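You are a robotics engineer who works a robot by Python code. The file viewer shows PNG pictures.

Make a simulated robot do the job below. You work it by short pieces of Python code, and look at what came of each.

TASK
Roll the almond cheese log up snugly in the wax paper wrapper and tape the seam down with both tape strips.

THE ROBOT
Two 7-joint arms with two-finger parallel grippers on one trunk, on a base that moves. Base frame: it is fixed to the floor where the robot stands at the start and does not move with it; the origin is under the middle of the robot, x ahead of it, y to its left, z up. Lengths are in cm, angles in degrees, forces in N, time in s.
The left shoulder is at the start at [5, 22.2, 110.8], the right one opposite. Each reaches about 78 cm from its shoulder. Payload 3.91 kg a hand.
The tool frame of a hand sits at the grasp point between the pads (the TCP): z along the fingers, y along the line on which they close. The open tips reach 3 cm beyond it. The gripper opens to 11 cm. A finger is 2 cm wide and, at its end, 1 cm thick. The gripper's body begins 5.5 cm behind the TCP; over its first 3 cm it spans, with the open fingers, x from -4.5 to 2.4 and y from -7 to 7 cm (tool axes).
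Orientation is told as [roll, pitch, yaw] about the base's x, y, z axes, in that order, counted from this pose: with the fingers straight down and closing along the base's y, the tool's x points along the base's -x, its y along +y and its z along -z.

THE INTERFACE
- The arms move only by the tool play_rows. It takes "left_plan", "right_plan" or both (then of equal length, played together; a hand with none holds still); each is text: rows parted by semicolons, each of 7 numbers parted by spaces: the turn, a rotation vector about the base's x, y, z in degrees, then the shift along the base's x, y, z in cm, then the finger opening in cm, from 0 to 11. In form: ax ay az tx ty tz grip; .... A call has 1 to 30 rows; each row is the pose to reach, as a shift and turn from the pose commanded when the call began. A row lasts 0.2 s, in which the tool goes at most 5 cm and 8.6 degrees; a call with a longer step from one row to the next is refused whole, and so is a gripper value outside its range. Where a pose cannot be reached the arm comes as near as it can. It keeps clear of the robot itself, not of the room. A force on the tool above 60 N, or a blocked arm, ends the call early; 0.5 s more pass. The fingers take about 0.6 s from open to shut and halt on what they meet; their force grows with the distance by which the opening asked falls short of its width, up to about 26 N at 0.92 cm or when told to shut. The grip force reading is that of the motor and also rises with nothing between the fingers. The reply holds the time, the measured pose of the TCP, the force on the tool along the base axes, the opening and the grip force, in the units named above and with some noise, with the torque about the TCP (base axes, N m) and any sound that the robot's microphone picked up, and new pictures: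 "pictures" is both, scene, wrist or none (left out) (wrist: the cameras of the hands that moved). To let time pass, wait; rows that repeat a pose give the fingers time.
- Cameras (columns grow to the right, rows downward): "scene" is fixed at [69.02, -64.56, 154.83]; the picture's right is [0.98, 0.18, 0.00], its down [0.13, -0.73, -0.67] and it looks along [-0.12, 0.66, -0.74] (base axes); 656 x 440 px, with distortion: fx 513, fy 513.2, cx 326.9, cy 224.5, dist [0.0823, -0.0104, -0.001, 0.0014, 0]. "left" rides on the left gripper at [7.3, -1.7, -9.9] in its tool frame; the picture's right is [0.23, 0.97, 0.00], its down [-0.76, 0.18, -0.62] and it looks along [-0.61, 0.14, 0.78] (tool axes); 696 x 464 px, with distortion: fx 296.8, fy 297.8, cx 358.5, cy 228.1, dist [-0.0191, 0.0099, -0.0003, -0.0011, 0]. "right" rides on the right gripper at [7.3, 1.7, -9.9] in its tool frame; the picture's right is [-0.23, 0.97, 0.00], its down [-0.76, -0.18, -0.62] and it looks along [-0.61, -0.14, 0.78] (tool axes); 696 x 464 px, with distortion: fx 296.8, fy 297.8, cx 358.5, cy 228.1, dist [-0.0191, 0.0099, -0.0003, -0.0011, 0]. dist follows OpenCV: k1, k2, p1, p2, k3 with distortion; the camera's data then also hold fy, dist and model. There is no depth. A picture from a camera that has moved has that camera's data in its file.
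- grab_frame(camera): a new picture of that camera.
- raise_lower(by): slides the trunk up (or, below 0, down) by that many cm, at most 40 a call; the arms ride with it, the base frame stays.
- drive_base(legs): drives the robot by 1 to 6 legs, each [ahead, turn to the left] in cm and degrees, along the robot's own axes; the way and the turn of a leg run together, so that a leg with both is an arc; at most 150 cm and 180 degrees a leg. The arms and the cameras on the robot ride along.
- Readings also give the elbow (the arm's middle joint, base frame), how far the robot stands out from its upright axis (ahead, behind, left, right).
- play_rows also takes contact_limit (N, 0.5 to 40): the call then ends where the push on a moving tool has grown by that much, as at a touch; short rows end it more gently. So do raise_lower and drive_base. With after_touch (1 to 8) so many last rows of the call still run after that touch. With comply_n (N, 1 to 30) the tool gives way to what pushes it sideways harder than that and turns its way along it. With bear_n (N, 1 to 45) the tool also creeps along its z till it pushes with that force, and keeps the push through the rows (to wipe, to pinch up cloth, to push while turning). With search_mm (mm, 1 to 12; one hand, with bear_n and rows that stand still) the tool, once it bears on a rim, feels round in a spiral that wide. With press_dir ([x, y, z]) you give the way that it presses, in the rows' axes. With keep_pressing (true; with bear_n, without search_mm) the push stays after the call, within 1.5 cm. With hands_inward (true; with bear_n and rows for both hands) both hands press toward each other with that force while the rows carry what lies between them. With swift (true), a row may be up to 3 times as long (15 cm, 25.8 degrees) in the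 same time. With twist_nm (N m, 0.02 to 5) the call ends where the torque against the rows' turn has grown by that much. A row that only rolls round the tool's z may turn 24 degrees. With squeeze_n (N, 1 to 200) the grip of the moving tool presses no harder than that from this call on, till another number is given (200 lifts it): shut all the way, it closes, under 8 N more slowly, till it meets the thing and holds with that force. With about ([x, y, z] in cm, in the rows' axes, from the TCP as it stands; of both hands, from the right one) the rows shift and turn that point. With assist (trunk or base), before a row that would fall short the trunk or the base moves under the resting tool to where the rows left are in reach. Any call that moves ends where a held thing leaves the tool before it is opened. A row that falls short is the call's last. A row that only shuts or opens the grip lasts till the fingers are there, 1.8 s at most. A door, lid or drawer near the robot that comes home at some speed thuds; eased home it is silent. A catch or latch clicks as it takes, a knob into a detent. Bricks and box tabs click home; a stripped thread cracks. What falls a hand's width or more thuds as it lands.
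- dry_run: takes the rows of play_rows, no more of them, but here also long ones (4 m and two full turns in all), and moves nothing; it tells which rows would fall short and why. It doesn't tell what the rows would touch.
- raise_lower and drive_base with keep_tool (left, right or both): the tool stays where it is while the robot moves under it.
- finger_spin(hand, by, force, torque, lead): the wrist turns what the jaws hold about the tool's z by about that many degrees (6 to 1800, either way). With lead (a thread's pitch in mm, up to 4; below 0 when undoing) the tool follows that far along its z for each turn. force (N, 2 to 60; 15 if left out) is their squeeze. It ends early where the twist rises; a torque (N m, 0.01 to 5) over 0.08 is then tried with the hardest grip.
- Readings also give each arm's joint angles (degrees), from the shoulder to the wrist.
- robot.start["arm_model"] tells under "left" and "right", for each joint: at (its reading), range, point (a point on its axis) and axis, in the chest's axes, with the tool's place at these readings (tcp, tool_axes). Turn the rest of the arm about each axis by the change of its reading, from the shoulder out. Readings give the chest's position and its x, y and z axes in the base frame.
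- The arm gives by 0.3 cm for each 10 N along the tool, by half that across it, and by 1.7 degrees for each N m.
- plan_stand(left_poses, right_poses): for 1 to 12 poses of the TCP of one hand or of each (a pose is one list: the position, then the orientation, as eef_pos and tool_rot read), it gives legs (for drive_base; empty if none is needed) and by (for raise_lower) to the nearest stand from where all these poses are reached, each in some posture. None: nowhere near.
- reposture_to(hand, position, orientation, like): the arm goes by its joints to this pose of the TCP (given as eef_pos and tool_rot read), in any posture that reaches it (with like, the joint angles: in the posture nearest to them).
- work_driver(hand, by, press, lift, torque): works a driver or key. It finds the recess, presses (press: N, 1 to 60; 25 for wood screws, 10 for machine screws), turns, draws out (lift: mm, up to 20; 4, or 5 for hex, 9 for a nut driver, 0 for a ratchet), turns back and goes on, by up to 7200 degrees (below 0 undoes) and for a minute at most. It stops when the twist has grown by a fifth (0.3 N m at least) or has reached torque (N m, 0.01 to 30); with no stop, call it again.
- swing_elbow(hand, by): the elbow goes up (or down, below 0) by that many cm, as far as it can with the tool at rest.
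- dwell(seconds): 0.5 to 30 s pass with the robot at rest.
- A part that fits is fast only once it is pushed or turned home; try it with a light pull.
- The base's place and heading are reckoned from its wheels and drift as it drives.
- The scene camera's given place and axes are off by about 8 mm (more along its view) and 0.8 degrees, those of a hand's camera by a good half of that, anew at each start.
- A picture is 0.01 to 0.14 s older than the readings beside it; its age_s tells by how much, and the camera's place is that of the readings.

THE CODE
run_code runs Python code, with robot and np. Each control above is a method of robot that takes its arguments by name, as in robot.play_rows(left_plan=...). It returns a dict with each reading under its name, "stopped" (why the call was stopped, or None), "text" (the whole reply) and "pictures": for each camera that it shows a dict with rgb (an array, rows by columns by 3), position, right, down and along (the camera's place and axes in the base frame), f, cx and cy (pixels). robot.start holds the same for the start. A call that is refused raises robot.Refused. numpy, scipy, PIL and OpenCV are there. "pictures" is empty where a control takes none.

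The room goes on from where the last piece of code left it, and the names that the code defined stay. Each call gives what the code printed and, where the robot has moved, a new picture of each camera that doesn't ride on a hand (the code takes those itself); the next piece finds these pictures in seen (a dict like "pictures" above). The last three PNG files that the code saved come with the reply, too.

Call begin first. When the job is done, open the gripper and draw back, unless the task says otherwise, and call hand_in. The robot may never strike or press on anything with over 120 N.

Request:
begin()

```text
The code runs in /workdir/runs/start0.
clock: 0.0
left_eef_pos: [47.67, 10.7, 106.02]
left_tool_rot: [-0.1, 0.0, 0.1]
left_wrist_force: [-0.1, 0.5, -0.3]
left_ft_torque: [0.01, 0.03, 0.0]
left_finger_gap: 11.01
left_grip_force: 0.0
left_joint angles: [107.4, 26.5, -88.4, 83.4, -75.5, 100.9, -121.5]
left_elbow: [31.63, 33.91, 119.04]
right_eef_pos: [34.25, -21.12, 114.51]
right_tool_rot: [0.0, 0.0, 0.0]
right_wrist_force: [0.4, -0.4, 0.5]
right_ft_torque: [0.0, 0.03, 0.0]
right_finger_gap: 11.0
right_grip_force: 0.1
right_joint angles: [117.0, 51.0, -76.5, 109.3, -60.0, 115.2, -112.7]
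right_elbow: [22.89, -44.09, 120.3]
trunk travel left (down, up): [-35.0, 13.2]
robot x, y, heading: [0.1, 0.36, -0.2]
stands out: [52.3, 29.3, 39.9, 50.8]
chest position: [0.09, -0.1, 110.86]
chest axes: [[1.0, 0.0, 0.0], [0.0, 1.0, 0.0], [0.0, 0.0, 1.0]]
at 0 s; pictures: scene
```

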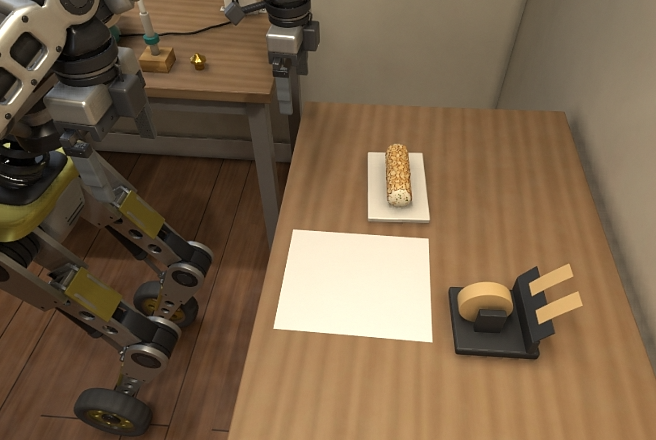

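```python
from PIL import Image
import cv2, json
print(robot.start.keys())
print(robot.start['text'])
print(robot.start['arm_model'])
def save(p,name,scale=1,crop=None):
    im=Image.fromarray(p['rgb'])
    if crop: im=im.crop(crop)
    if scale!=1: im=im.resize((int(im.width*scale),int(im.height*scale)),Image.LANCZOS)
    im.save(name+'.png')
P={}
for c in ['scene','left','right']:
    r=robot.grab_frame(camera=c)
    P[c]=r['pictures'][c]
    print({k:v for k,v in P[c].items() if k!='rgb'})
save(P['scene'],'s',3,(240,100,640,400))
save(P['left'],'l',1.5);save(P['right'],'r',1.5)
```

```text
dict_keys(['stopped', 'text', 'clock', 'left_eef_pos', 'left_tool_rot', 'left_wrist_force', 'left_ft_torque', 'left_finger_gap', 'left_grip_force', 'left_joint angles', 'left_elbow', 'right_eef_pos', 'right_tool_rot', 'right_wrist_force', 'right_ft_torque', 'right_finger_gap', 'right_grip_force', 'right_joint angles', 'right_elbow', 'trunk travel left (down, up)', 'robot x, y, heading', 'stands out', 'chest position', 'chest axes', 'pictures', 'arm_model'])
clock: 0.0
left_eef_pos: [47.67, 10.7, 106.02]
left_tool_rot: [-0.1, 0.0, 0.1]
left_wrist_force: [-0.1, 0.5, -0.3]
left_ft_torque: [0.01, 0.03, 0.0]
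left_finger_gap: 11.01
left_grip_force: 0.0
left_joint angles: [107.4, 26.5, -88.4, 83.4, -75.5, 100.9, -121.5]
left_elbow: [31.63, 33.91, 119.04]
right_eef_pos: [34.25, -21.12, 114.51]
right_tool_rot: [0.0, 0.0, 0.0]
right_wrist_force: [0.4, -0.4, 0.5]
right_ft_torque: [0.0, 0.03, 0.0]
right_finger_gap: 11.0
right_grip_force: 0.1
right_joint angles: [117.0, 51.0, -76.5, 109.3, -60.0, 115.2, -112.7]
right_elbow: [22.89, -44.09, 120.3]
trunk travel left (down, up): [-35.0, 13.2]
robot x, y, heading: [0.1, 0.36, -0.2]
stands out: [52.3, 29.3, 39.9, 50.8]
chest position: [0.09, -0.1, 110.86]
chest axes: [[1.0, 0.0, 0.0], [0.0, 1.0, 0.0], [0.0, 0.0, 1.0]]
{'left': {'at': [107.36, 26.46, -88.39, 83.36, -75.47, 100.9, -121.46], 'range': [[-66.0, 170.0], [-23.0, 147.0], [-147.0, 147.0], [2.0, 144.0], [-164.0, 164.0], [-115.0, 115.0], [-172.0, 172.0]], 'point': [[5.0, 15.78, 0.0], [5.0, 22.22, 0.0], [12.63, 26.2, 2.38], [31.26, 33.69, 8.27], [37.59, 27.07, 10.51], [47.63, 10.67, 14.22], [47.63, 10.67, 8.72]], 'axis': [[0.0, -1.0, 0.0], [-0.2984, 0.0, 0.9544], [-0.8545, -0.4455, -0.2671], [0.3102, -0.0251, -0.9503], [-0.5126, 0.8374, -0.1895], [0.8528, 0.5222, 0.0005], [-0.0006, 0.0, 1.0]], 'slides': [False, False, False, False, False, False, False], 'tcp': [47.64, 10.67, -4.78], 'tool_axes': [[-1.0, -0.0004, -0.0006], [-0.0004, 1.0, 0.0], [0.0006, 0.0, -1.0]]}, 'right': {'at': [117.01, 51.0, -76.52, 109.31, -59.97, 115.16, -112.74], 'range': [[-66.0, 170.0], [-23.0, 147.0], [-147.0, 147.0], [2.0, 144.0], [-164.0, 164.0], [-115.0, 115.0], [-172.0, 172.0]], 'point': [[5.0, -15.78, 0.0], [5.0, -22.22, 0.0], [10.01, -29.16, 2.55], [22.82, -44.13, 9.61], [27.48, -37.5, 14.43], [34.34, -21.15, 22.77], [34.33, -21.15, 17.27]], 'axis': [[0.0, -1.0, 0.0], [0.4542, 0.0, -0.8909], [0.5607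, -0.7771, 0.2858], [-0.6031, -0.1468, 0.7841], [0.35, 0.8346, 0.4254], [-0.9224, 0.3863, 0.001], [-0.0009, 0.0006, -1.0]], 'slides': [False, False, False, False, False, False, False], 'tcp': [34.32, -21.14, 3.77], 'tool_axes': [[-1.0, -0.0003, 0.0009], [-0.0003, 1.0, 0.0006], [-0.0009, 0.0006, -1.0]]}}
{'position': array([ 69.02, -64.56, 154.83]), 'right': array([0.9836, 0.1804, 0.    ]), 'down': array([ 0.1334, -0.7275, -0.673 ]), 'along': array([-0.1214,  0.6619, -0.7397]), 'f': 513.0, 'cx': 326.9, 'cy': 224.5, 'fy': 513.2, 'dist': array([ 0.0823, -0.0104, -0.001 ,  0.0014,  0.    ]), 'model': 'radial', 'age_s': 0.03}
{'position': array([ 40.33,   8.97, 115.82]), 'right': array([-2.264e-01,  9.741e-01, -7.000e-04]), 'down': array([0.7619, 0.1775, 0.6229]), 'along': array([ 0.6068,  0.1405, -0.7823]), 'f': 296.8, 'cx': 358.5, 'cy': 228.1, 'fy': 297.8, 'dist': array([-0.0191,  0.0099, -0.0003, -0.0011,  0.    ]), 'model': 'radial', 'age_s': 0.019}
{'position': array([ 26.86, -19.37, 124.43]), 'right': array([2.279e-01, 9.737e-01, 6.000e-04]), 'down': array([ 0.7621, -0.1788,  0.6223]), 'along': array([ 0.6061, -0.1414, -0.7828]), 'f': 296.8, 'cx': 358.5, 'cy': 228.1, 'fy': 297.8, 'dist': array([-0.0191,  0.0099, -0.0003, -0.0011,  0.    ]), 'model': 'radial', 'age_s': 0.043}
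at 0 s; pictures: s.png, l.png, r.png
```

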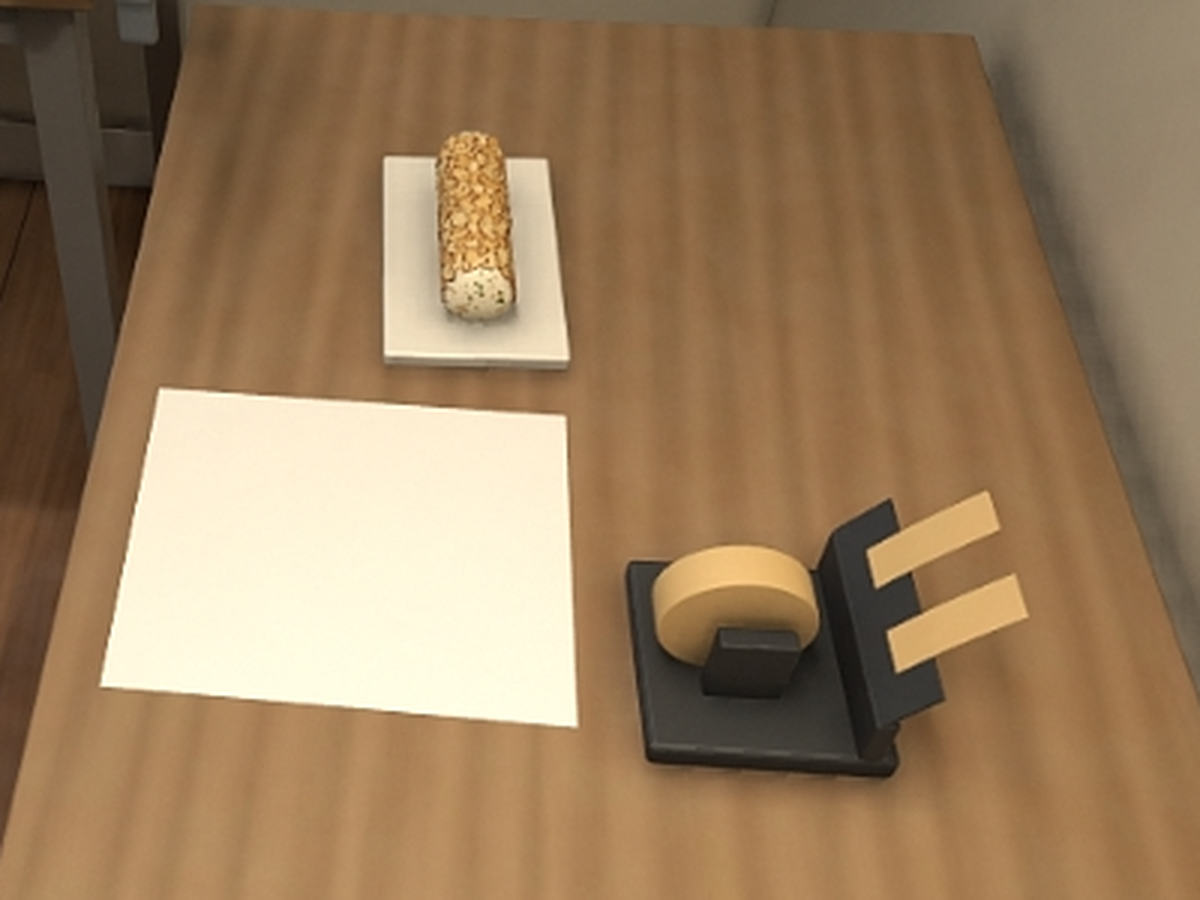

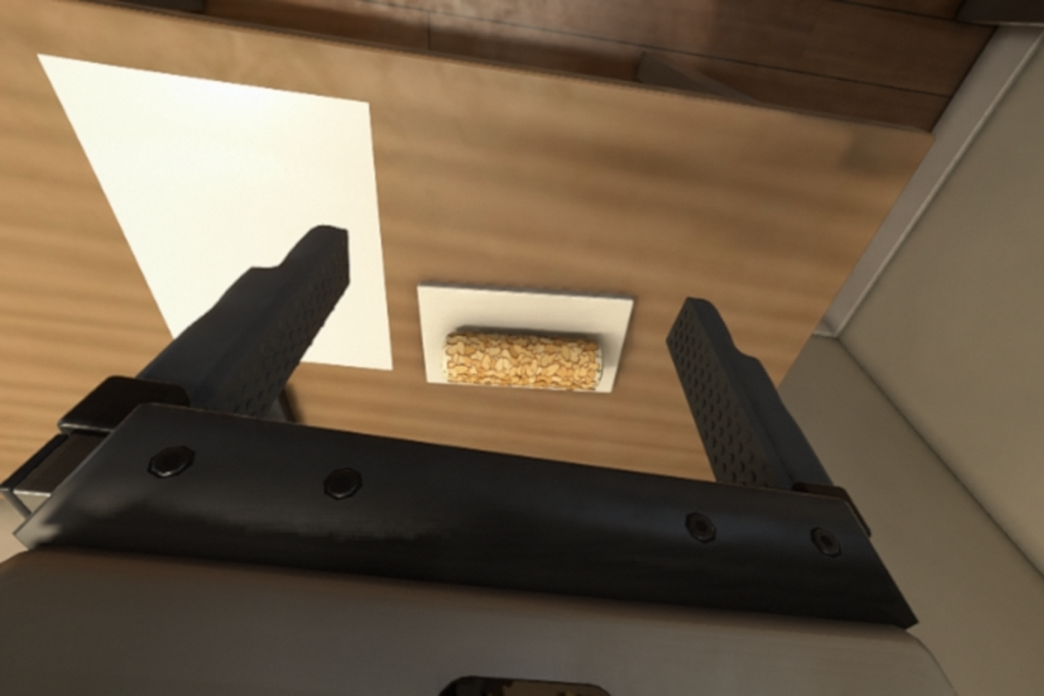

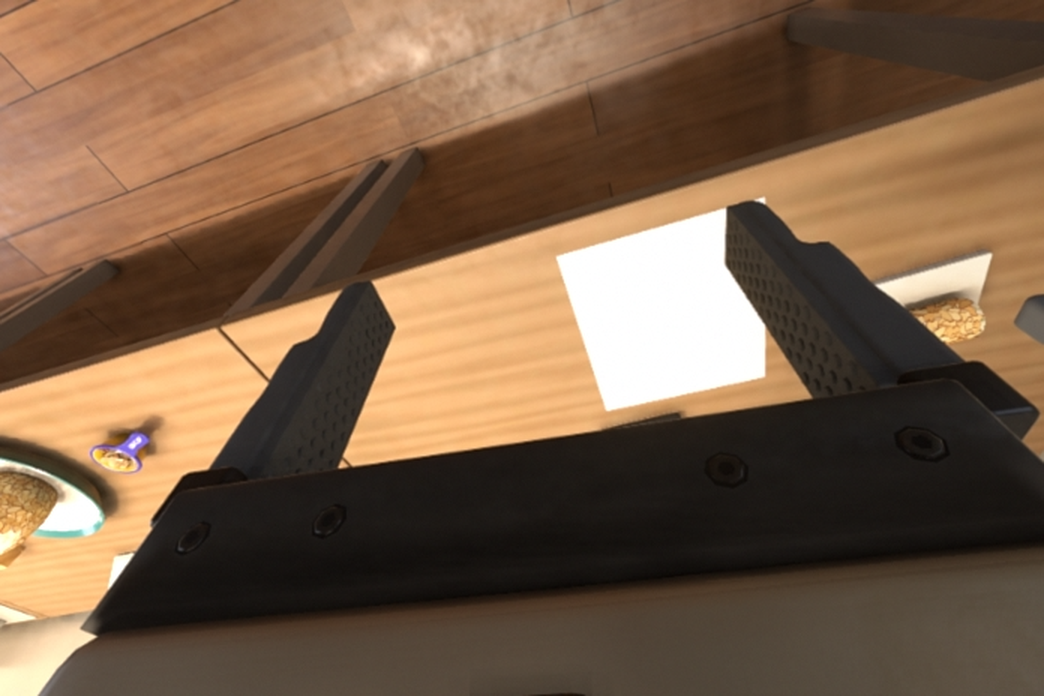

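```python
from scipy.spatial.transform import Rotation as Rot
np.set_printoptions(precision=2,suppress=True)
def K(p): return np.array([[p['f'],0,p['cx']],[0,p['fy'],p['cy']],[0,0,1.]])
def Rc(p): return np.array([p['right'],p['down'],p['along']])
def ray(p,uv):
    n=cv2.undistortPoints(np.array([[uv]],float),K(p),np.array(p['dist'],float))[0,0]
    d=Rc(p).T@np.array([n[0],n[1],1]); return np.array(p['position'],float),d/np.linalg.norm(d)
def onz(p,uv,z):
    o,d=ray(p,uv); return o+d*(z-o[2])/d[2]
def onplane(p,uv,p0,n):
    o,d=ray(p,uv); n=np.array(n,float); return o+d*((np.array(p0)-o)@n)/(d@n)
def tri(*obs):
    A=np.zeros((3,3));b=np.zeros(3);rs=[]
    for p,uv in obs:
        o,d=ray(p,uv);M=np.eye(3)-np.outer(d,d);A+=M;b+=M@o;rs.append((o,M))
    X=np.linalg.solve(A,b)
    return X,np.array([np.linalg.norm(M@(X-o)) for o,M in rs])
def proj(p,X):
    X=np.atleast_2d(np.array(X,float));c=(X-p['position'])@Rc(p).T
    uv,_=cv2.projectPoints(c,np.zeros(3),np.zeros(3),K(p),np.array(p['dist'],float));return uv[:,0]
S=lambda u,v:(240+u/3-.33,100+v/3-.33)
H=lambda u,v:(u/1.5-.17,v/1.5-.17)
s,l,r_=P['scene'],P['left'],P['right']
print('A',tri((s,S(160,388)),(l,H(368,102)),(r_,H(765,197))))
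print('B',tri((s,S(566,416)),(l,H(392,369)),(r_,H(765,377))))
print('C',tri((s,S(577,726)),(r_,H(607,410))))
print('D',tri((s,S(101,686)),(l,H(38,54)),(r_,H(557,256))))
print('board',tri((s,S(385,358)),(l,H(418,286))),tri((s,S(569,360)),(l,H(427,381))),tri((s,S(385,157)),(l,H(633,299))),tri((s,S(548,159)),(l,H(611,392))))
print('logend',tri((s,S(479,294)),(l,H(445,358))))
```

```text
A (array([49.37, -0.7 , 80.06]), array([1.25, 0.82, 1.12]))
B (array([75.68,  1.58, 79.76]), array([1.1 , 0.79, 0.87]))
C (array([ 77.85, -19.93,  78.81]), array([0.82, 0.82]))
D (array([ 51.27, -22.59,  79.86]), array([1.04, 0.66, 1.16]))
board (array([64.05,  3.48, 81.27]), array([0.74, 0.74])) (array([75.79,  5.2 , 81.34]), array([0.78, 0.78])) (array([61.36, 23.45, 80.92]), array([1.02, 1.02])) (array([73.36, 25.39, 80.89]), array([0.88, 0.88]))
logend (array([69.47,  7.03, 84.37]), array([0.86, 0.86]))
at 0 s; pictures: none, as the robot has not moved
```

```python
for n,uv in dict(e1=(302,103),e2=(228,439),e3=(565,112),e4=(655,400)).items(): print(n,onz(s,uv,80))
for uv in [(38,0+10),(400,52),(930,132)]: print('ledge',onz(l,H(*uv),80))
for n,uv in dict(A=S(160,388),B=S(566,416),C=S(577,726),D=S(101,686),d1=S(648,762),d2=S(895,776)).items(): print(n,onz(s,uv,80))
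for n,uv in dict(A=H(368,102),B=H(392,369),D=H(38,54)).items(): print(n,onz(l,uv,80))
print('wheels',onz(s,(165,305),8),onz(s,(110,410),8))
R0=np.array([[-1,0,0],[0,1,0],[0,0,-1.]])
def Rm(rpy): return Rot.from_euler('xyz',rpy,degrees=True).as_matrix()@R0
def rpy(R): return Rot.from_matrix(R@R0.T).as_euler('xyz',degrees=True)
def Rzx(z,x):
    z=np.array(z,float);z/=np.linalg.norm(z);x=np.array(x,float);x=x-z*(x@z);x/=np.linalg.norm(x);return np.column_stack([x,np.cross(z,x),z])
def rv(v): return Rot.from_rotvec(np.radians(np.array(v,float))).as_matrix()
last=robot.start
CMD={h:[np.array(last[h+'_eef_pos'],float),Rm(last[h+'_tool_rot']),11.0] for h in ['left','right']}
def sync(res=None,hands=('left','right')):
    res=res or last
    for h in hands: CMD[h][0]=np.array(res[h+'_eef_pos'],float);CMD[h][1]=Rm(res[h+'_tool_rot'])
def show(res,hands=('left','right')):
    if res['stopped']: print('STOPPED',res['stopped'])
    for h in hands:
        print(h,'t',res['clock'],'pos',res[h+'_eef_pos'],'rot',res[h+'_tool_rot'],'F',res[h+'_wrist_force'],'gap',res[h+'_finger_gap'],'gf',res[h+'_grip_force'])
def interp(a,b,n):
    w=Rot.from_matrix(b[1]@a[1].T).as_rotvec()
    return [[a[0]+(b[0]-a[0])*t,Rot.from_rotvec(w*t).as_matrix()@a[1],b[2]] for t in np.arange(1,n+1)/n]
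def nsteps(a,b,step,ang):
    return int(max(1,np.ceil(np.linalg.norm(b[0]-a[0])/step-1e-6),np.ceil(np.degrees(Rot.from_matrix(b[1]@a[1].T).magnitude())/ang-1e-6)))
def rowtxt(h,poses):
    p0,Rr,_=CMD[h];out=[]
    for p,R,g in poses:
        w=np.degrees(Rot.from_matrix(R@Rr.T).as_rotvec());d=p-p0
        out.append('%.3f %.3f %.3f %.3f %.3f %.3f %.2f'%(*w,*d,g))
    return '; '.join(out)
def play(L=None,R=None,quiet=False,**kw):
    global last
    n=len(L or R)
    for i in range(0,n,30):
        a={}
        if L:a['left_plan']=rowtxt('left',L[i:i+30])
        if R:a['right_plan']=rowtxt('right',R[i:i+30])
        last=robot.play_rows(**a,**kw)
        for h,X in (('left',L),('right',R)):
            if X:
                e=X[i:i+30][-1];CMD[h]=[np.array(e[0],float),e[1].copy(),e[2]]
                err=np.linalg.norm(np.array(last[h+'_eef_pos'])-e[0])
                if last['stopped'] or 'bear_n' in kw or 'comply_n' in kw: sync(last,[h])
                elif err>0.6: print('!! off by',h,round(err,2)); print(last['text'][:300])
        if last['stopped']: break
    if not quiet: show(last,[h for h,X in (('left',L),('right',R)) if X])
    return last
def tgt(h,p=None,R=None,g=None,d=None):
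    c=CMD[h]
    p=c[0].copy() if p is None else np.array(p,float)
    if d is not None:p=p+np.array(d,float)
    if R is None:R=c[1]
    R=np.array(R,float)
    if R.shape==(3,):R=Rm(R)
    return [p,R,c[2] if g is None else g]
def mv(h,p=None,R=None,g=None,d=None,step=3,ang=7,hold=0,**kw):
    b=tgt(h,p,R,g,d);rows=interp(CMD[h],b,nsteps(CMD[h],b,step,ang))+[b]*hold
    return play(**{'L' if h=='left' else 'R':rows},**kw)
def mv2(bl,br,step=3,ang=7,hold=0,**kw):
    n=max(nsteps(CMD['left'],bl,step,ang),nsteps(CMD['right'],br,step,ang))
    return play(L=interp(CMD['left'],bl,n)+[bl]*hold,R=interp(CMD['right'],br,n)+[br]*hold,**kw)
def dry(h,poses):
    r=robot.dry_run(**{h+'_plan':rowtxt(h,poses)});print(r['text']);return r
def cam(c): return robot.grab_frame(camera=c)['pictures'][c]
```

```text
e1 [43.22 41.59 80.  ]
e2 [ 50.36 -40.43  80.  ]
e3 [106.27  48.5   80.  ]
e4 [110.08 -23.08  80.  ]
ledge [ 48.8 -22.2  80. ]
ledge [45.72  0.57 80.  ]
ledge [41.74 39.64 80.  ]
A [50.43  0.03 80.  ]
B [76.51  2.38 80.  ]
C [ 78.14 -19.8   80.  ]
D [ 52.19 -22.13  80.  ]
d1 [ 81.89 -21.24  80.  ]
d2 [ 94.43 -19.57  80.  ]
A [49.34 -1.56 80.  ]
B [75.27  0.86 80.  ]
D [ 51.49 -23.34  80.  ]
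wheels [-2.02 21.03  8.  ] [ -3.29 -15.08   8.  ]
at 0 s; pictures: none, as the robot has not moved
```

```python
save(s,'s',3,(0,0,330,440))
for uv in [(78,175),(85,215),(60,150),(207,265),(165,210)]: print(uv,[onplane(s,uv,[0,y,0],[0,1,0]) for y in (0,10,20)])
for n,uv in dict(t1a=S(872,568),t1b=S(995,510),t2a=S(892,651),t2b=S(1022,595)).items(): print(n,[onz(s,uv,z) for z in (86,89,92)])
```

```text
(78, 175) [array([ 8.6 ,  0.  , 87.12]), array([-0.75, 10.  , 76.63]), array([-10.11,  20.  ,  66.14])]
(85, 215) [array([ 5.62,  0.  , 75.38]), array([-4.2 , 10.  , 63.07]), array([-14.02,  20.  ,  50.77])]
(60, 150) [array([ 7.46,  0.  , 93.05]), array([-2.08, 10.  , 83.47]), array([-11.61,  20.  ,  73.9 ])]
(207, 265) [array([30.02,  0.  , 63.89]), array([23.98, 10.  , 49.8 ]), array([17.93, 20.  , 35.71])]
(165, 210) [array([24.29,  0.  , 80.45]), array([17.37, 10.  , 68.93]), array([10.44, 20.  , 57.4 ])]
t1a [array([ 92.39, -10.87,  86.  ]), array([ 91.37, -13.21,  89.  ]), array([ 90.35, -15.55,  92.  ])]
t1b [array([99.18, -5.63, 86.  ]), array([97.87, -8.2 , 89.  ]), array([ 96.55, -10.77,  92.  ])]
t2a [array([ 92.93, -16.  ,  86.  ]), array([ 91.89, -18.12,  89.  ]), array([ 90.85, -20.23,  92.  ])]
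t2b [array([ 99.78, -11.19,  86.  ]), array([ 98.44, -13.51,  89.  ]), array([ 97.1 , -15.84,  92.  ])]
at 0 s; pictures: s.png
```

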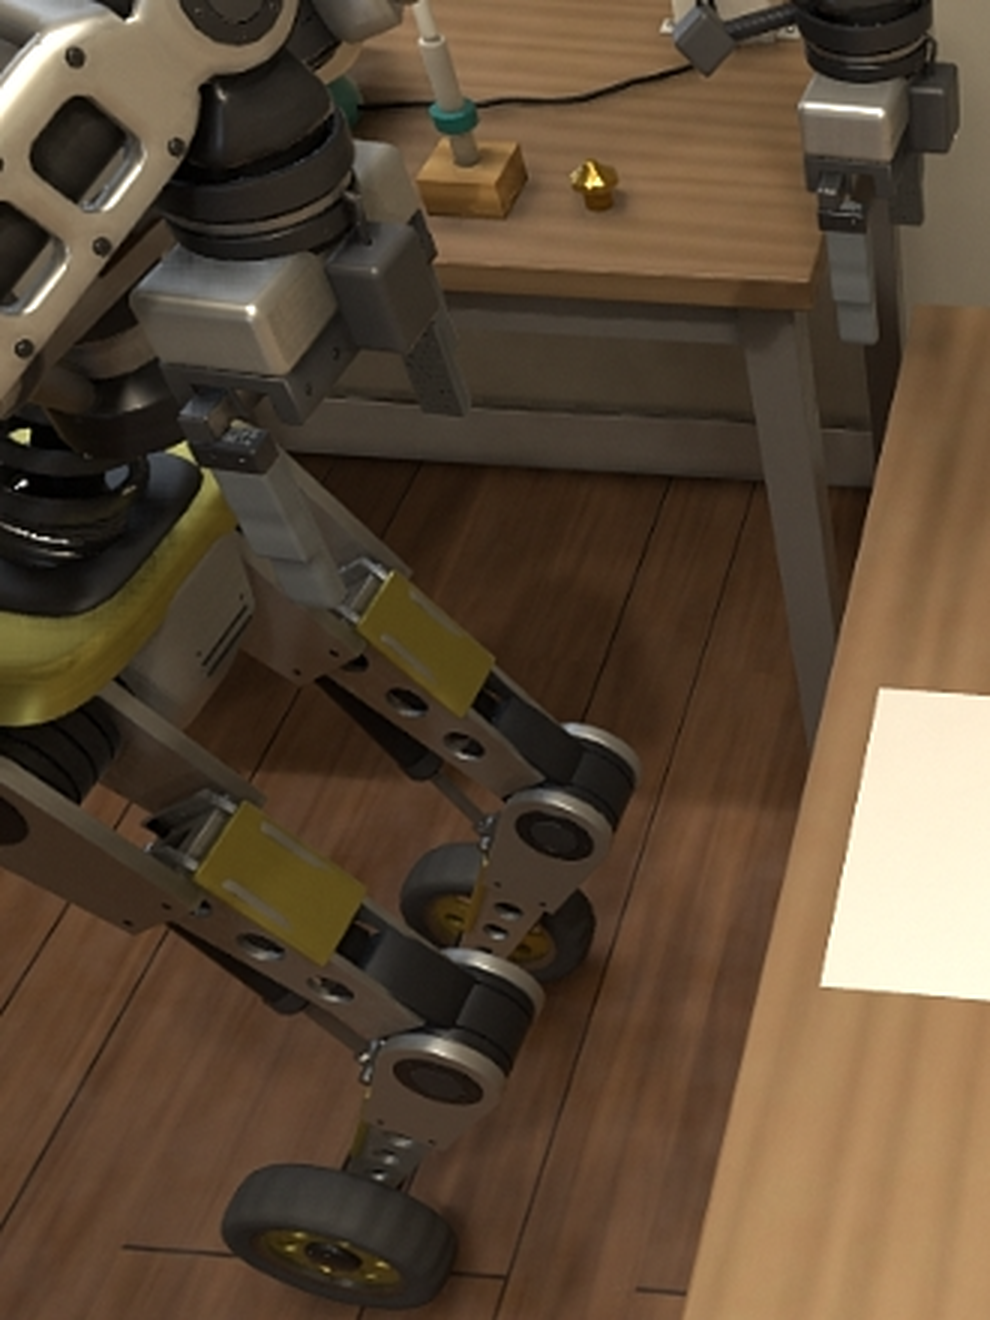

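```python
last=robot.drive_base(legs=[[0,-32],[22.5,0],[0,37]])
print(last['text']);sync()
P1={c:cam(c) for c in ['left','right']}
save(P1['left'],'l',1.5);save(P1['right'],'r',1.5)
```

```text
clock: 5.1
left_eef_pos: [66.07, 2.32, 105.86]
left_tool_rot: [0.0, 0.0, 4.6]
left_wrist_force: [-0.2, 0.1, -0.6]
left_ft_torque: [-0.01, 0.0, -0.01]
left_finger_gap: 11.01
left_grip_force: 0.1
left_joint angles: [107.3, 26.4, -88.3, 83.4, -75.5, 100.9, -121.4]
left_elbow: [47.97, 24.01, 119.0]
right_eef_pos: [55.23, -30.49, 114.64]
right_tool_rot: [0.0, 0.2, 4.6]
right_wrist_force: [0.3, 0.3, -0.2]
right_ft_torque: [0.03, 0.02, 0.0]
right_finger_gap: 11.0
right_grip_force: 0.1
right_joint angles: [116.9, 50.9, -76.4, 109.4, -60.0, 115.2, -112.6]
right_elbow: [45.63, -54.29, 120.3]
trunk travel left (down, up): [-35.0, 13.2]
robot x, y, heading: [19.49, -12.13, 4.3]
stands out: [52.3, 29.3, 39.9, 50.8]
chest position: [19.46, -12.17, 110.83]
chest axes: [[0.9968, 0.0798, 0.0001], [-0.0798, 0.9968, 0.0004], [0.0, -0.0004, 1.0]]
at 5 s; pictures: scene, l.png, r.png
```

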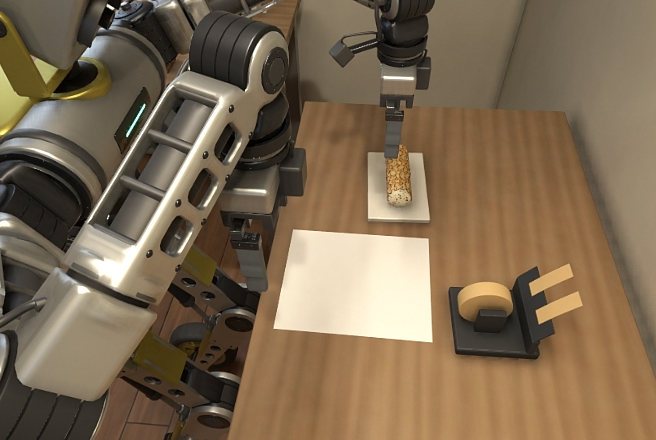

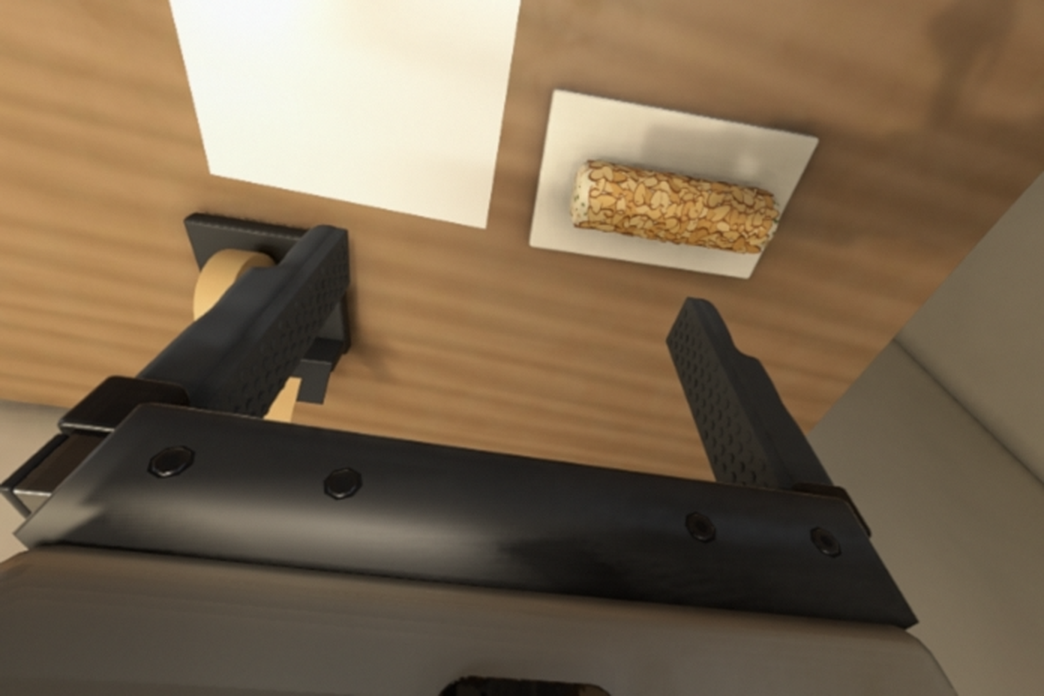

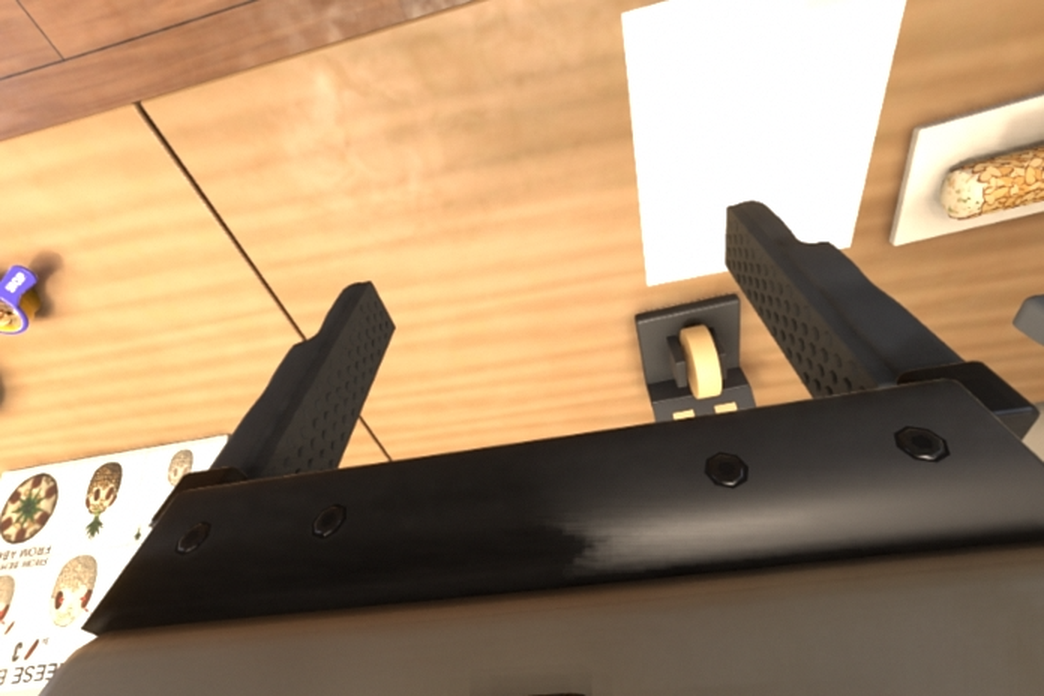

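```python
def snap(h):
    r=robot.grab_frame(camera=h);p=r['pictures'][h];return p
CAL=[]
def tile(ps,name,cols=2,scale=1):
    ims=[p['rgb'] if isinstance(p,dict) else p for p in ps]
    hh=max(i.shape[0] for i in ims);ww=max(i.shape[1] for i in ims)
    rows=(len(ims)+cols-1)//cols;o=np.zeros((rows*hh,cols*ww,3),np.uint8)
    for k,i in enumerate(ims): o[(k//cols)*hh:(k//cols)*hh+i.shape[0],(k%cols)*ww:(k%cols)*ww+i.shape[1]]=i
    im=Image.fromarray(o)
    if scale!=1: im=im.resize((int(im.width*scale),int(im.height*scale)),Image.LANCZOS)
    im.save(name+'.png')
CAL+= [('left',P1['left']),('right',P1['right'])]
mv('right',[52,-38,112],[0,0,5])
for p,R in [([72,2,106],[0,-25,-15]),([66,0,104],[0,0,-25]),([62,12,106],[0,-5,-45]),([55,6,108],[0,-15,10])]:
    mv('left',p,R,hold=2);CAL.append(('left',snap('left')))
tile([c[1] for c in CAL[2:]],'t')
```

```text
right t 6.1 pos [51.98, -37.99, 111.7] rot [0.2, -0.1, 5.1] F [0.6, 0.7, 0.6] gap 11.0 gf 0.1
left t 7.8 pos [71.94, 2.01, 106.15] rot [0.1, -25.1, -15.0] F [0.7, 0.1, 0.0] gap 11.01 gf 0.1
left t 9.3 pos [65.99, 0.07, 104.11] rot [-0.2, 0.1, -25.0] F [-0.4, 0.3, -0.4] gap 11.01 gf 0.0
left t 11.2 pos [62.25, 11.58, 106.06] rot [0.0, -4.9, -44.4] F [-0.2, -0.2, -0.6] gap 11.01 gf 0.1
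left t 13.2 pos [54.96, 5.72, 108.03] rot [-0.5, -15.2, 11.0] F [-0.3, 0.0, 0.3] gap 11.01 gf 0.1
at 13 s; pictures: scene, t.png
```

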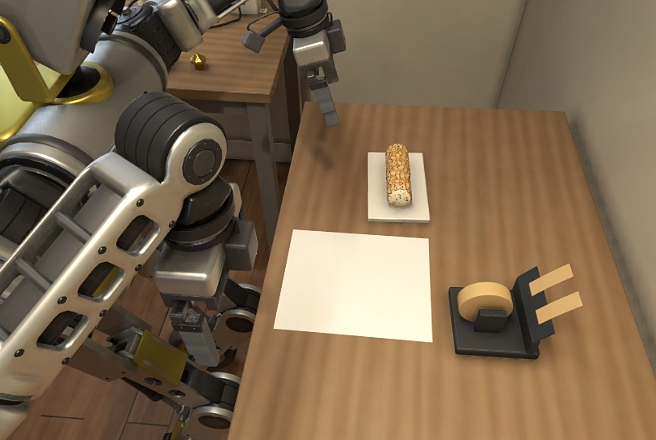

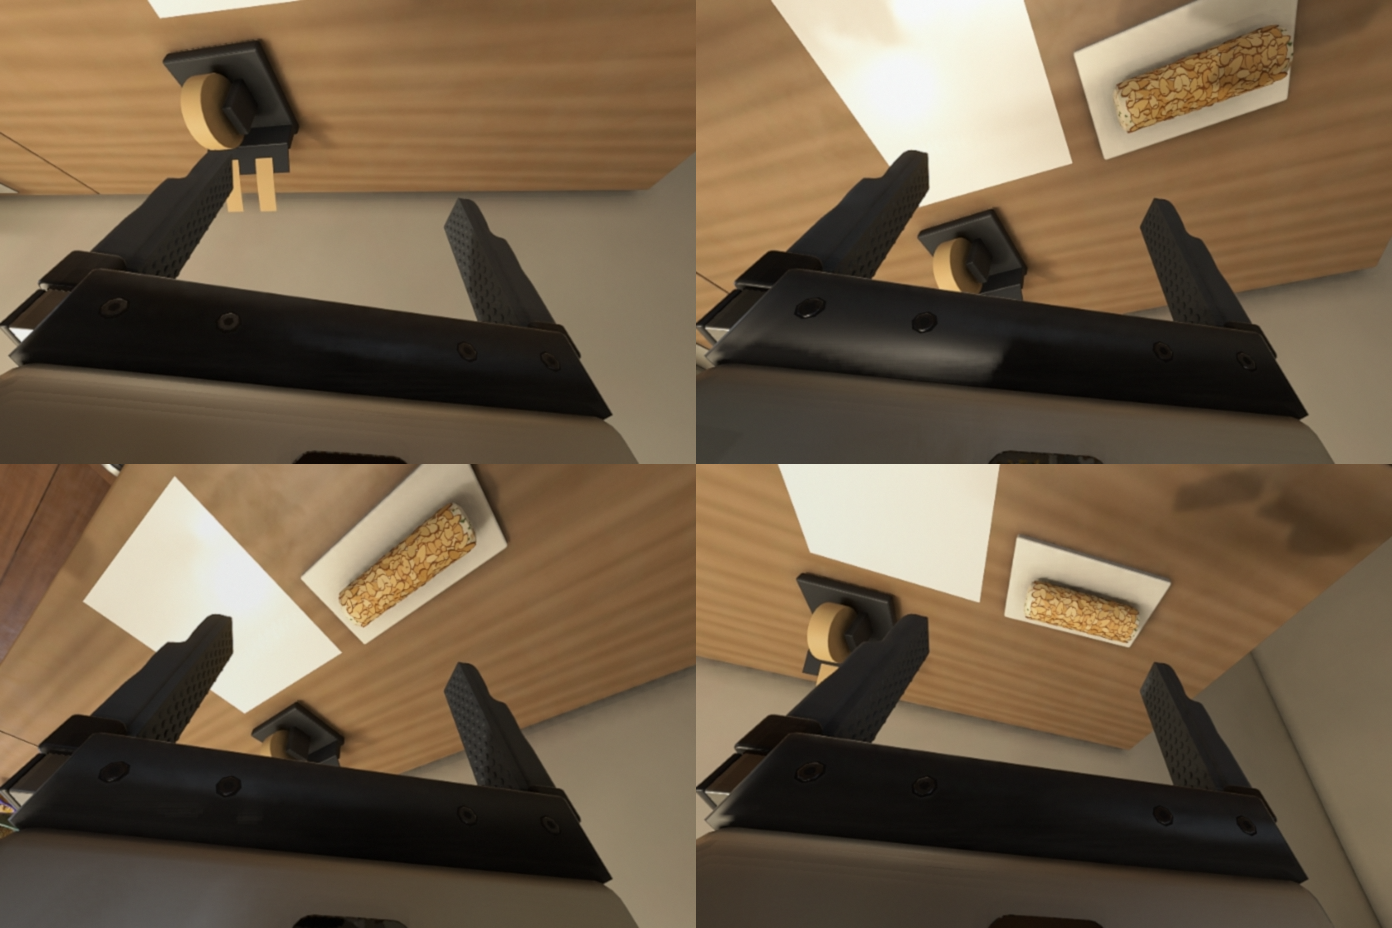

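```python
mv('left',[56,20,108],[0,0,0],hold=1)
for p,R in [([58,-25,106],[0,5,35]),([66,-14,104],[0,5,20]),([74,-24,106],[0,-25,25]),([60,-8,108],[0,-5,0])]:
    mv('right',p,R,hold=2);CAL.append(('right',snap('right')))
tile([c[1] for c in CAL[6:]],'t')
```

```text
left t 14.9 pos [55.95, 19.64, 108.0] rot [-0.2, 0.2, 0.8] F [0.1, 0.2, 0.7] gap 11.01 gf 0.1
right t 16.5 pos [58.07, -24.95, 106.04] rot [0.0, 5.2, 35.1] F [-0.1, -0.2, 0.1] gap 11.0 gf 0.0
right t 18.1 pos [66.07, -13.81, 103.93] rot [-0.3, 5.2, 19.9] F [-0.1, 0.4, 0.6] gap 11.0 gf 0.0
right t 19.6 pos [73.96, -23.94, 105.95] rot [-0.1, -25.3, 25.1] F [-0.1, 0.0, 0.1] gap 11.0 gf 0.1
right t 21.8 pos [60.03, -7.86, 107.97] rot [0.2, -5.2, -0.1] F [0.0, 0.6, -0.1] gap 11.0 gf 0.1
at 22 s; pictures: scene, t.png
```

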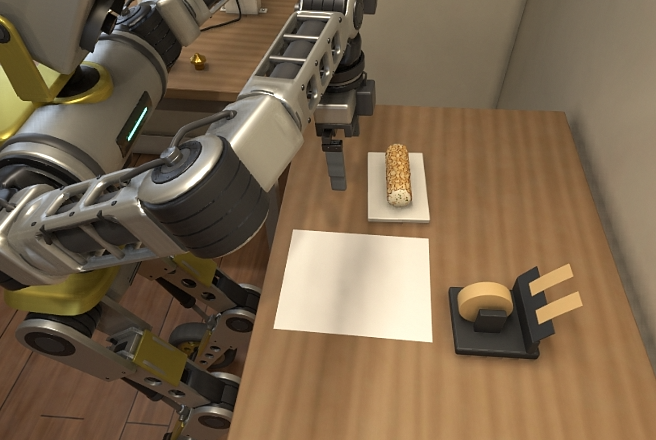

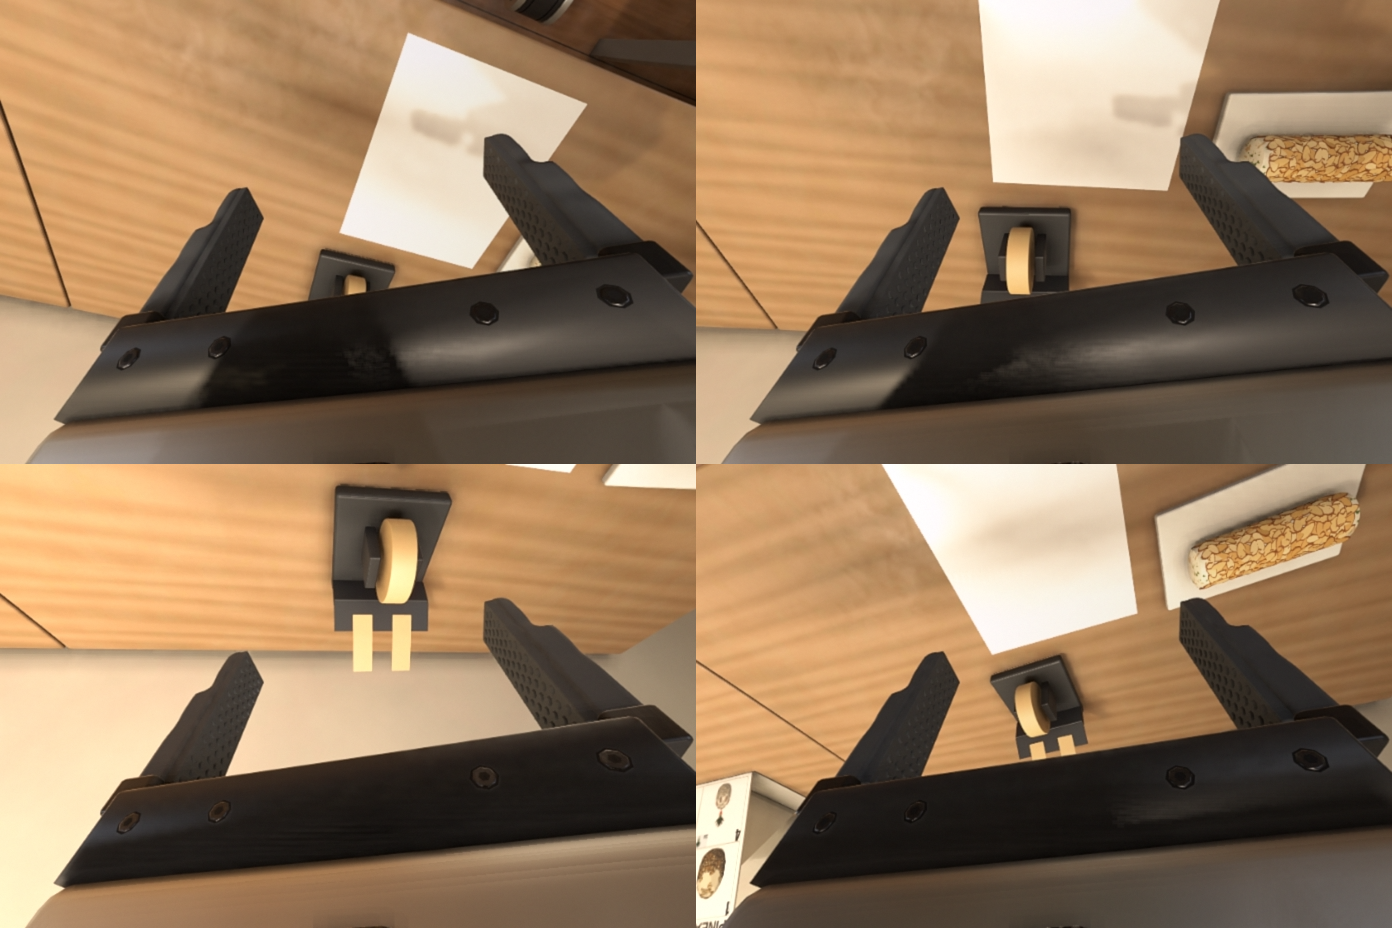

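```python
from scipy.optimize import least_squares
T=lambda k,u,v:(u-696*(k%2),v-464*(k//2))
obs=[]
def add(i,d,f):
    for n,uv in d.items(): obs.append((i,n,np.array(f(*uv),float)))
add(0,dict(C=(210,174),B=(486,228),E=(555,90),F=(530,245),G=(818,138),H=(749,277)),H)
add(1,dict(D=(622,13),C=(647,286),B=(850,247),E=(915,128),F=(892,245)),H)
add(2,dict(C=(160,17),a1=(255,159),b1=(272,158),c1=(260,211),d1=(276,210),c2=(228,211),d2=(243,211)),lambda u,v:T(0,u,v))
add(3,dict(B=(1072,163),E=(1074,53),F=(1106,159),H=(1287,99)),lambda u,v:T(1,u,v))
add(4,dict(A=(175,477),D=(83,601),C=(245,713),B=(341,653),E=(301,578),F=(363,644),H=(507,545)),lambda u,v:T(2,u,v))
add(5,dict(C=(810,552),B=(979,602),E=(1017,535),F=(1005,615),G=(1171,582),H=(1130,647)),lambda u,v:T(3,u,v))
add(6,dict(D=(408,33),A=(587,104),C=(340,232),B=(472,268)),lambda u,v:T(0,u,v))
add(7,dict(C=(993,181),B=(1167,190),E=(1227,94),H=(1364,197)),lambda u,v:T(1,u,v))
add(8,dict(B=(571,472),F=(604,484),a2=(352,615),b2=(371,615),c2=(354,671),d2=(372,671),a1=(392,615),b1=(411,615),c1=(392,670),d1=(410,670)),lambda u,v:T(2,u,v))
add(9,dict(C=(992,653),B=(1137,613),E=(1155,517),F=(1169,609),H=(1339,555)),lambda u,v:T(3,u,v))
CAL=CAL[:10]+[('scene',s)]
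add(10,dict(A=(160,388),B=(566,416),C=(577,726),D=(101,686),E=(385,358),F=(569,360),G=(385,157),H=(548,159),b1=(866,550),a1=(877,587),d1=(989,491),c1=(1000,528),b2=(886,632),a2=(898,672),d2=(1016,573),c2=(1028,616)),S)
o2=[]
for i,n,uv in obs:
    g=cv2.cvtColor(CAL[i][1]['rgb'],cv2.COLOR_RGB2GRAY)
    q=cv2.cornerSubPix(g,np.array([[uv]],np.float32),(3,3),(-1,-1),(3,30,.01))[0,0]
    o2.append((i,n,q.astype(float) if np.linalg.norm(q-uv)<2 and n in 'ABCD' else uv-(0.3 if 2<=i<10 else 0)))
names=sorted({n for _,n,_ in o2})
def corr(p,e):
    q=dict(p);R=Rc(p);q['position']=np.array(p['position'])+R.T@e[:3];R2=rv(e[3:]).T@R
    q['right'],q['down'],q['along']=R2;return q
X0=np.array([tri(*[(CAL[i][1],uv) for i,m,uv in o2 if m==n])[0] for n in names])
ci=dict(left=0,right=1,scene=2)
def res(x):
    E=x[:18].reshape(3,6);X=x[18:].reshape(-1,3);cs=[corr(p,E[ci[c]]) for c,p in CAL];r=[]
    for i,n,uv in o2: r+=list((proj(cs[i],X[names.index(n)])[0]-uv)/0.7)
    r+=list(E[:2,:3].ravel()/0.35)+list(E[:2,3:].ravel()/0.45)+list(E[2,:3]/1.0)+list(E[2,3:]/0.8)
    z=[X[names.index(n)][2] for n in 'ABCD'];r+=list((z-np.mean(z))/0.03)
    return np.array(r)
sol=least_squares(res,np.r_[np.zeros(18),X0.ravel()],loss='soft_l1')
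ERR={c:sol.x[:18].reshape(3,6)[k] for c,k in ci.items()};PT=dict(zip(names,sol.x[18:].reshape(-1,3)))
print(ERR);print(np.std(sol.fun[:2*len(o2)])*.7)
for n in names:print(n,PT[n])
print(np.linalg.norm(PT['A']-PT['B']),np.linalg.norm(PT['B']-PT['C']),np.linalg.norm(PT['a1']-PT['c1']),np.linalg.norm(PT['a1']-PT['b1']))
def cam(c): return corr(robot.grab_frame(camera=c)['pictures'][c],ERR[c])
```

```text
{'left': array([ 0.38, -0.24, -0.66,  0.1 , -0.15,  0.36]), 'right': array([-0.28,  0.22,  0.3 , -0.06,  0.14, -0.2 ]), 'scene': array([-0.22,  0.06,  0.02, -0.35, -0.96,  0.32])}
0.650029626082452
A [48.81 -1.51 80.5 ]
B [74.59  0.71 80.49]
C [ 76.41 -21.07  80.49]
D [ 50.62 -23.31  80.5 ]
E [62.83  2.92 81.13]
F [74.51  4.65 81.33]
G [60.11 22.84 80.83]
H [71.67 24.27 81.43]
a1 [ 90.27 -14.25  87.26]
a2 [ 90.76 -19.32  87.5 ]
b1 [ 89.96 -11.84  87.19]
b2 [ 90.4  -17.05  87.53]
c1 [ 94.44 -13.69  92.71]
c2 [ 95.05 -18.6   92.67]
d1 [ 94.21 -11.34  92.66]
d2 [ 94.82 -16.28  92.71]
25.877024096315658 21.852045454856437 6.882454729282665 2.4356795774756135
at 22 s; pictures: none, as the robot has not moved
```

```python
mv('right',[60,-32,104],[0,0,5],g=0)
mv('right',[60,-32,85.5],hold=2)
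r=mv('right',d=[0,0,-3.5],step=0.15,contact_limit=2.5);print(r['text'])
r=robot.dwell(seconds=0.5);show(r,['right'])
mv('right',d=[0,0,5])
mv('left',[54,10,100],[0,0,5],g=0)
mv('left',[54,10,85.5],hold=2)
r=mv('left',d=[0,0,-3.5],step=0.15,contact_limit=2.5)
r=robot.dwell(seconds=0.5);show(r,['left'])
mv('left',d=[0,0,5])
```

```text
right t 24.1 pos [60.07, -32.04, 104.0] rot [0.1, -0.2, 5.1] F [0.5, -0.4, 0.8] gap 0.0 gf 20.4
right t 26.0 pos [59.89, -31.81, 85.39] rot [0.1, -0.2, 5.0] F [-0.9, -0.5, 0.5] gap 0.0 gf 20.4
STOPPED stopped in row 19 (right hand): the force on the tool changed by as much as was asked; the commanded pose now lies on the row's line, as far along as the tool got
right t 30.3 pos [59.95, -31.89, 83.0] rot [0.1, -0.2, 5.0] F [-0.4, 0.6, 0.6] gap 0.0 gf 20.7
clock: 30.3
left_eef_pos: [55.98, 19.66, 107.99]
left_tool_rot: [-0.1, 0.1, 0.9]
left_wrist_force: [-0.6, 0.0, 0.5]
left_ft_torque: [0.01, 0.0, -0.03]
left_finger_gap: 11.01
left_grip_force: 0.1
left_joint angles: [113.0, 61.3, -86.0, 105.7, -71.9, 109.9, -135.7]
left_elbow: [35.07, 36.85, 116.46]
right_eef_pos: [59.95, -31.89, 83.0]
right_tool_rot: [0.1, -0.2, 5.0]
right_wrist_force: [-0.4, 0.6, 0.6]
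right_ft_torque: [0.01, 0.0, 0.0]
right_finger_gap: 0.0
right_grip_force: 20.7
right_joint angles: [90.9, 56.1, -107.7, 114.8, -97.0, 74.3, -120.8]
right_elbow: [46.08, -56.24, 110.12]
right joints allow a turn about the tool's z of: [290.0, -50.0]
trunk travel left (down, up): [-34.5, 13.7]
robot x, y, heading: [19.49, -12.13, 4.3]
stands out: [43.9, 29.3, 53.8, 52.6]
chest position: [19.43, -12.06, 110.24]
chest axes: [[0.9968, 0.0801, 0.0], [-0.0801, 0.9968, 0.0], [0.0, 0.0, 1.0]]
stopped in row 19 (right hand): the force on the tool changed by as much as was asked; the commanded pose now lies on the row's line, as far along as the tool got
right t 30.8 pos [59.97, -31.89, 83.0] rot [0.1, -0.2, 5.0] F [0.9, -0.2, -0.7] gap 0.0 gf 20.3
right t 31.6 pos [59.95, -31.92, 87.98] rot [0.1, -0.3, 5.0] F [-0.1, 0.2, 0.6] gap 0.0 gf 19.8
left t 33.1 pos [54.1, 9.51, 100.0] rot [0.2, 0.1, 6.1] F [0.4, -0.2, -0.7] gap 0.0 gf 18.4
left t 34.7 pos [54.2, 9.58, 85.38] rot [0.1, 0.2, 6.1] F [0.0, -0.2, -0.6] gap 0.0 gf 17.4
STOPPED stopped in row 20 (left hand): the force on the tool changed by as much as was asked; the commanded pose now lies on the row's line, as far along as the tool got
left t 39.2 pos [54.14, 9.44, 83.02] rot [0.1, 0.1, 6.0] F [-0.2, -0.1, 0.9] gap 0.0 gf 18.4
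left t 39.7 pos [54.14, 9.44, 83.02] rot [0.0, 0.0, 5.9] F [-0.1, -0.6, 0.5] gap 0.0 gf 18.3
left t 40.5 pos [54.04, 9.55, 88.03] rot [0.0, 0.0, 6.0] F [-0.6, 0.5, -0.8] gap 0.0 gf 18.1
at 40 s; pictures: scene
```

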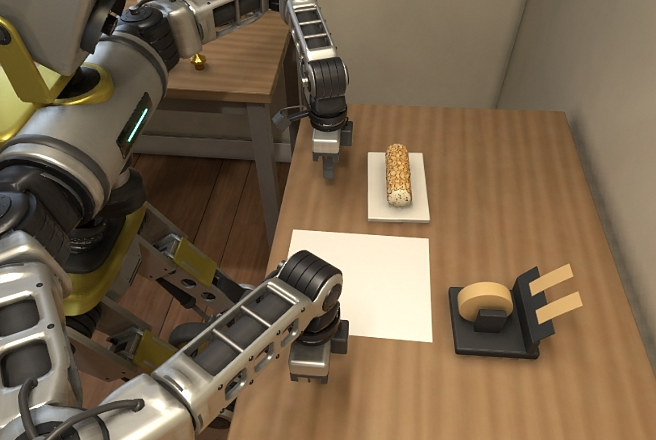

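```python
def res2(x):
    X=x[18:].reshape(-1,3)
    return np.r_[res(x),[(X[names.index(n)][2]-80.03)/0.02 for n in 'ABCD']]
sol=least_squares(res2,sol.x,loss='soft_l1')
ERR={c:sol.x[:18].reshape(3,6)[k] for c,k in ci.items()};PT=dict(zip(names,sol.x[18:].reshape(-1,3)))
print(ERR);print(np.std(sol.fun[:2*len(o2)])*.7)
d=(PT['B']-PT['A'])+(PT['C']-PT['D']);TH=np.degrees(np.arctan2(d[1],d[0]));print(TH)
RT=rv([0,0,TH]);O=(PT['A']+PT['D'])/2;O[2]=80
W=lambda *q:O+RT@np.array(q if len(q)==3 else q[0],float)
Tb=lambda X:RT.T@(np.array(X)-O)
print(O)
for n in names:print(n,Tb(PT[n]))
CC=[corr(p,ERR[c]) for c,p in CAL];sc=CC[10]
print('edge',Tb(onz(sc,(302,103),80)),Tb(onz(sc,(228,439),80)))
print('edge r',Tb(onz(CC[6],(560,51),80)),Tb(onz(CC[6],(680,100),80)))
print('edge l',Tb(onz(CC[4],T(2,90,513),80)),Tb(onz(CC[4],T(2,20,623),80)))
def z2(p,box,sc_=3):
    return np.array(Image.fromarray(p['rgb']).crop(box).resize(((box[2]-box[0])*sc_,(box[3]-box[1])*sc_),Image.LANCZOS))
tile([z2(CC[0],(350,60,550,200)),z2(CC[4],(300,20,500,180)),z2(CC[9],(470,0,680,150)),z2(sc,(330,110,490,250))],'t')
```

```text
{'left': array([ 0.42, -0.41, -0.44,  0.24, -0.2 ,  0.42]), 'right': array([-0.31,  0.01,  0.44, -0.01,  0.07, -0.19]), 'scene': array([-0.33,  0.26, -0.07, -0.4 , -0.94,  0.25])}
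0.6595676965769846
4.903971543676775
[ 49.62 -12.44  80.  ]
A [ 0.04 10.98  0.03]
B [26.02 10.98  0.03]
C [ 25.99 -10.98   0.03]
D [ -0.04 -10.98   0.03]
E [14.43 14.2   0.72]
F [26.27 14.91  0.93]
G [13.4  34.2   0.64]
H [25.09 34.74  1.08]
a1 [40.42 -5.31  6.91]
a2 [ 40.49 -10.41   7.14]
b1 [40.32 -2.87  6.84]
b2 [40.32 -8.11  7.18]
c1 [44.63 -5.11 12.37]
c2 [ 44.83 -10.06  12.33]
d1 [44.59 -2.74 12.33]
d2 [44.79 -7.72 12.38]
edge [-3.79 52.27  0.  ] [ -3.2 -29.    0. ]
edge r [-3.35  4.81  0.  ] [-3.38 20.65  0.  ]
edge l [-3.58  0.65  0.  ] [ -3.74 -21.8    0.  ]
at 40 s; pictures: t.png
```

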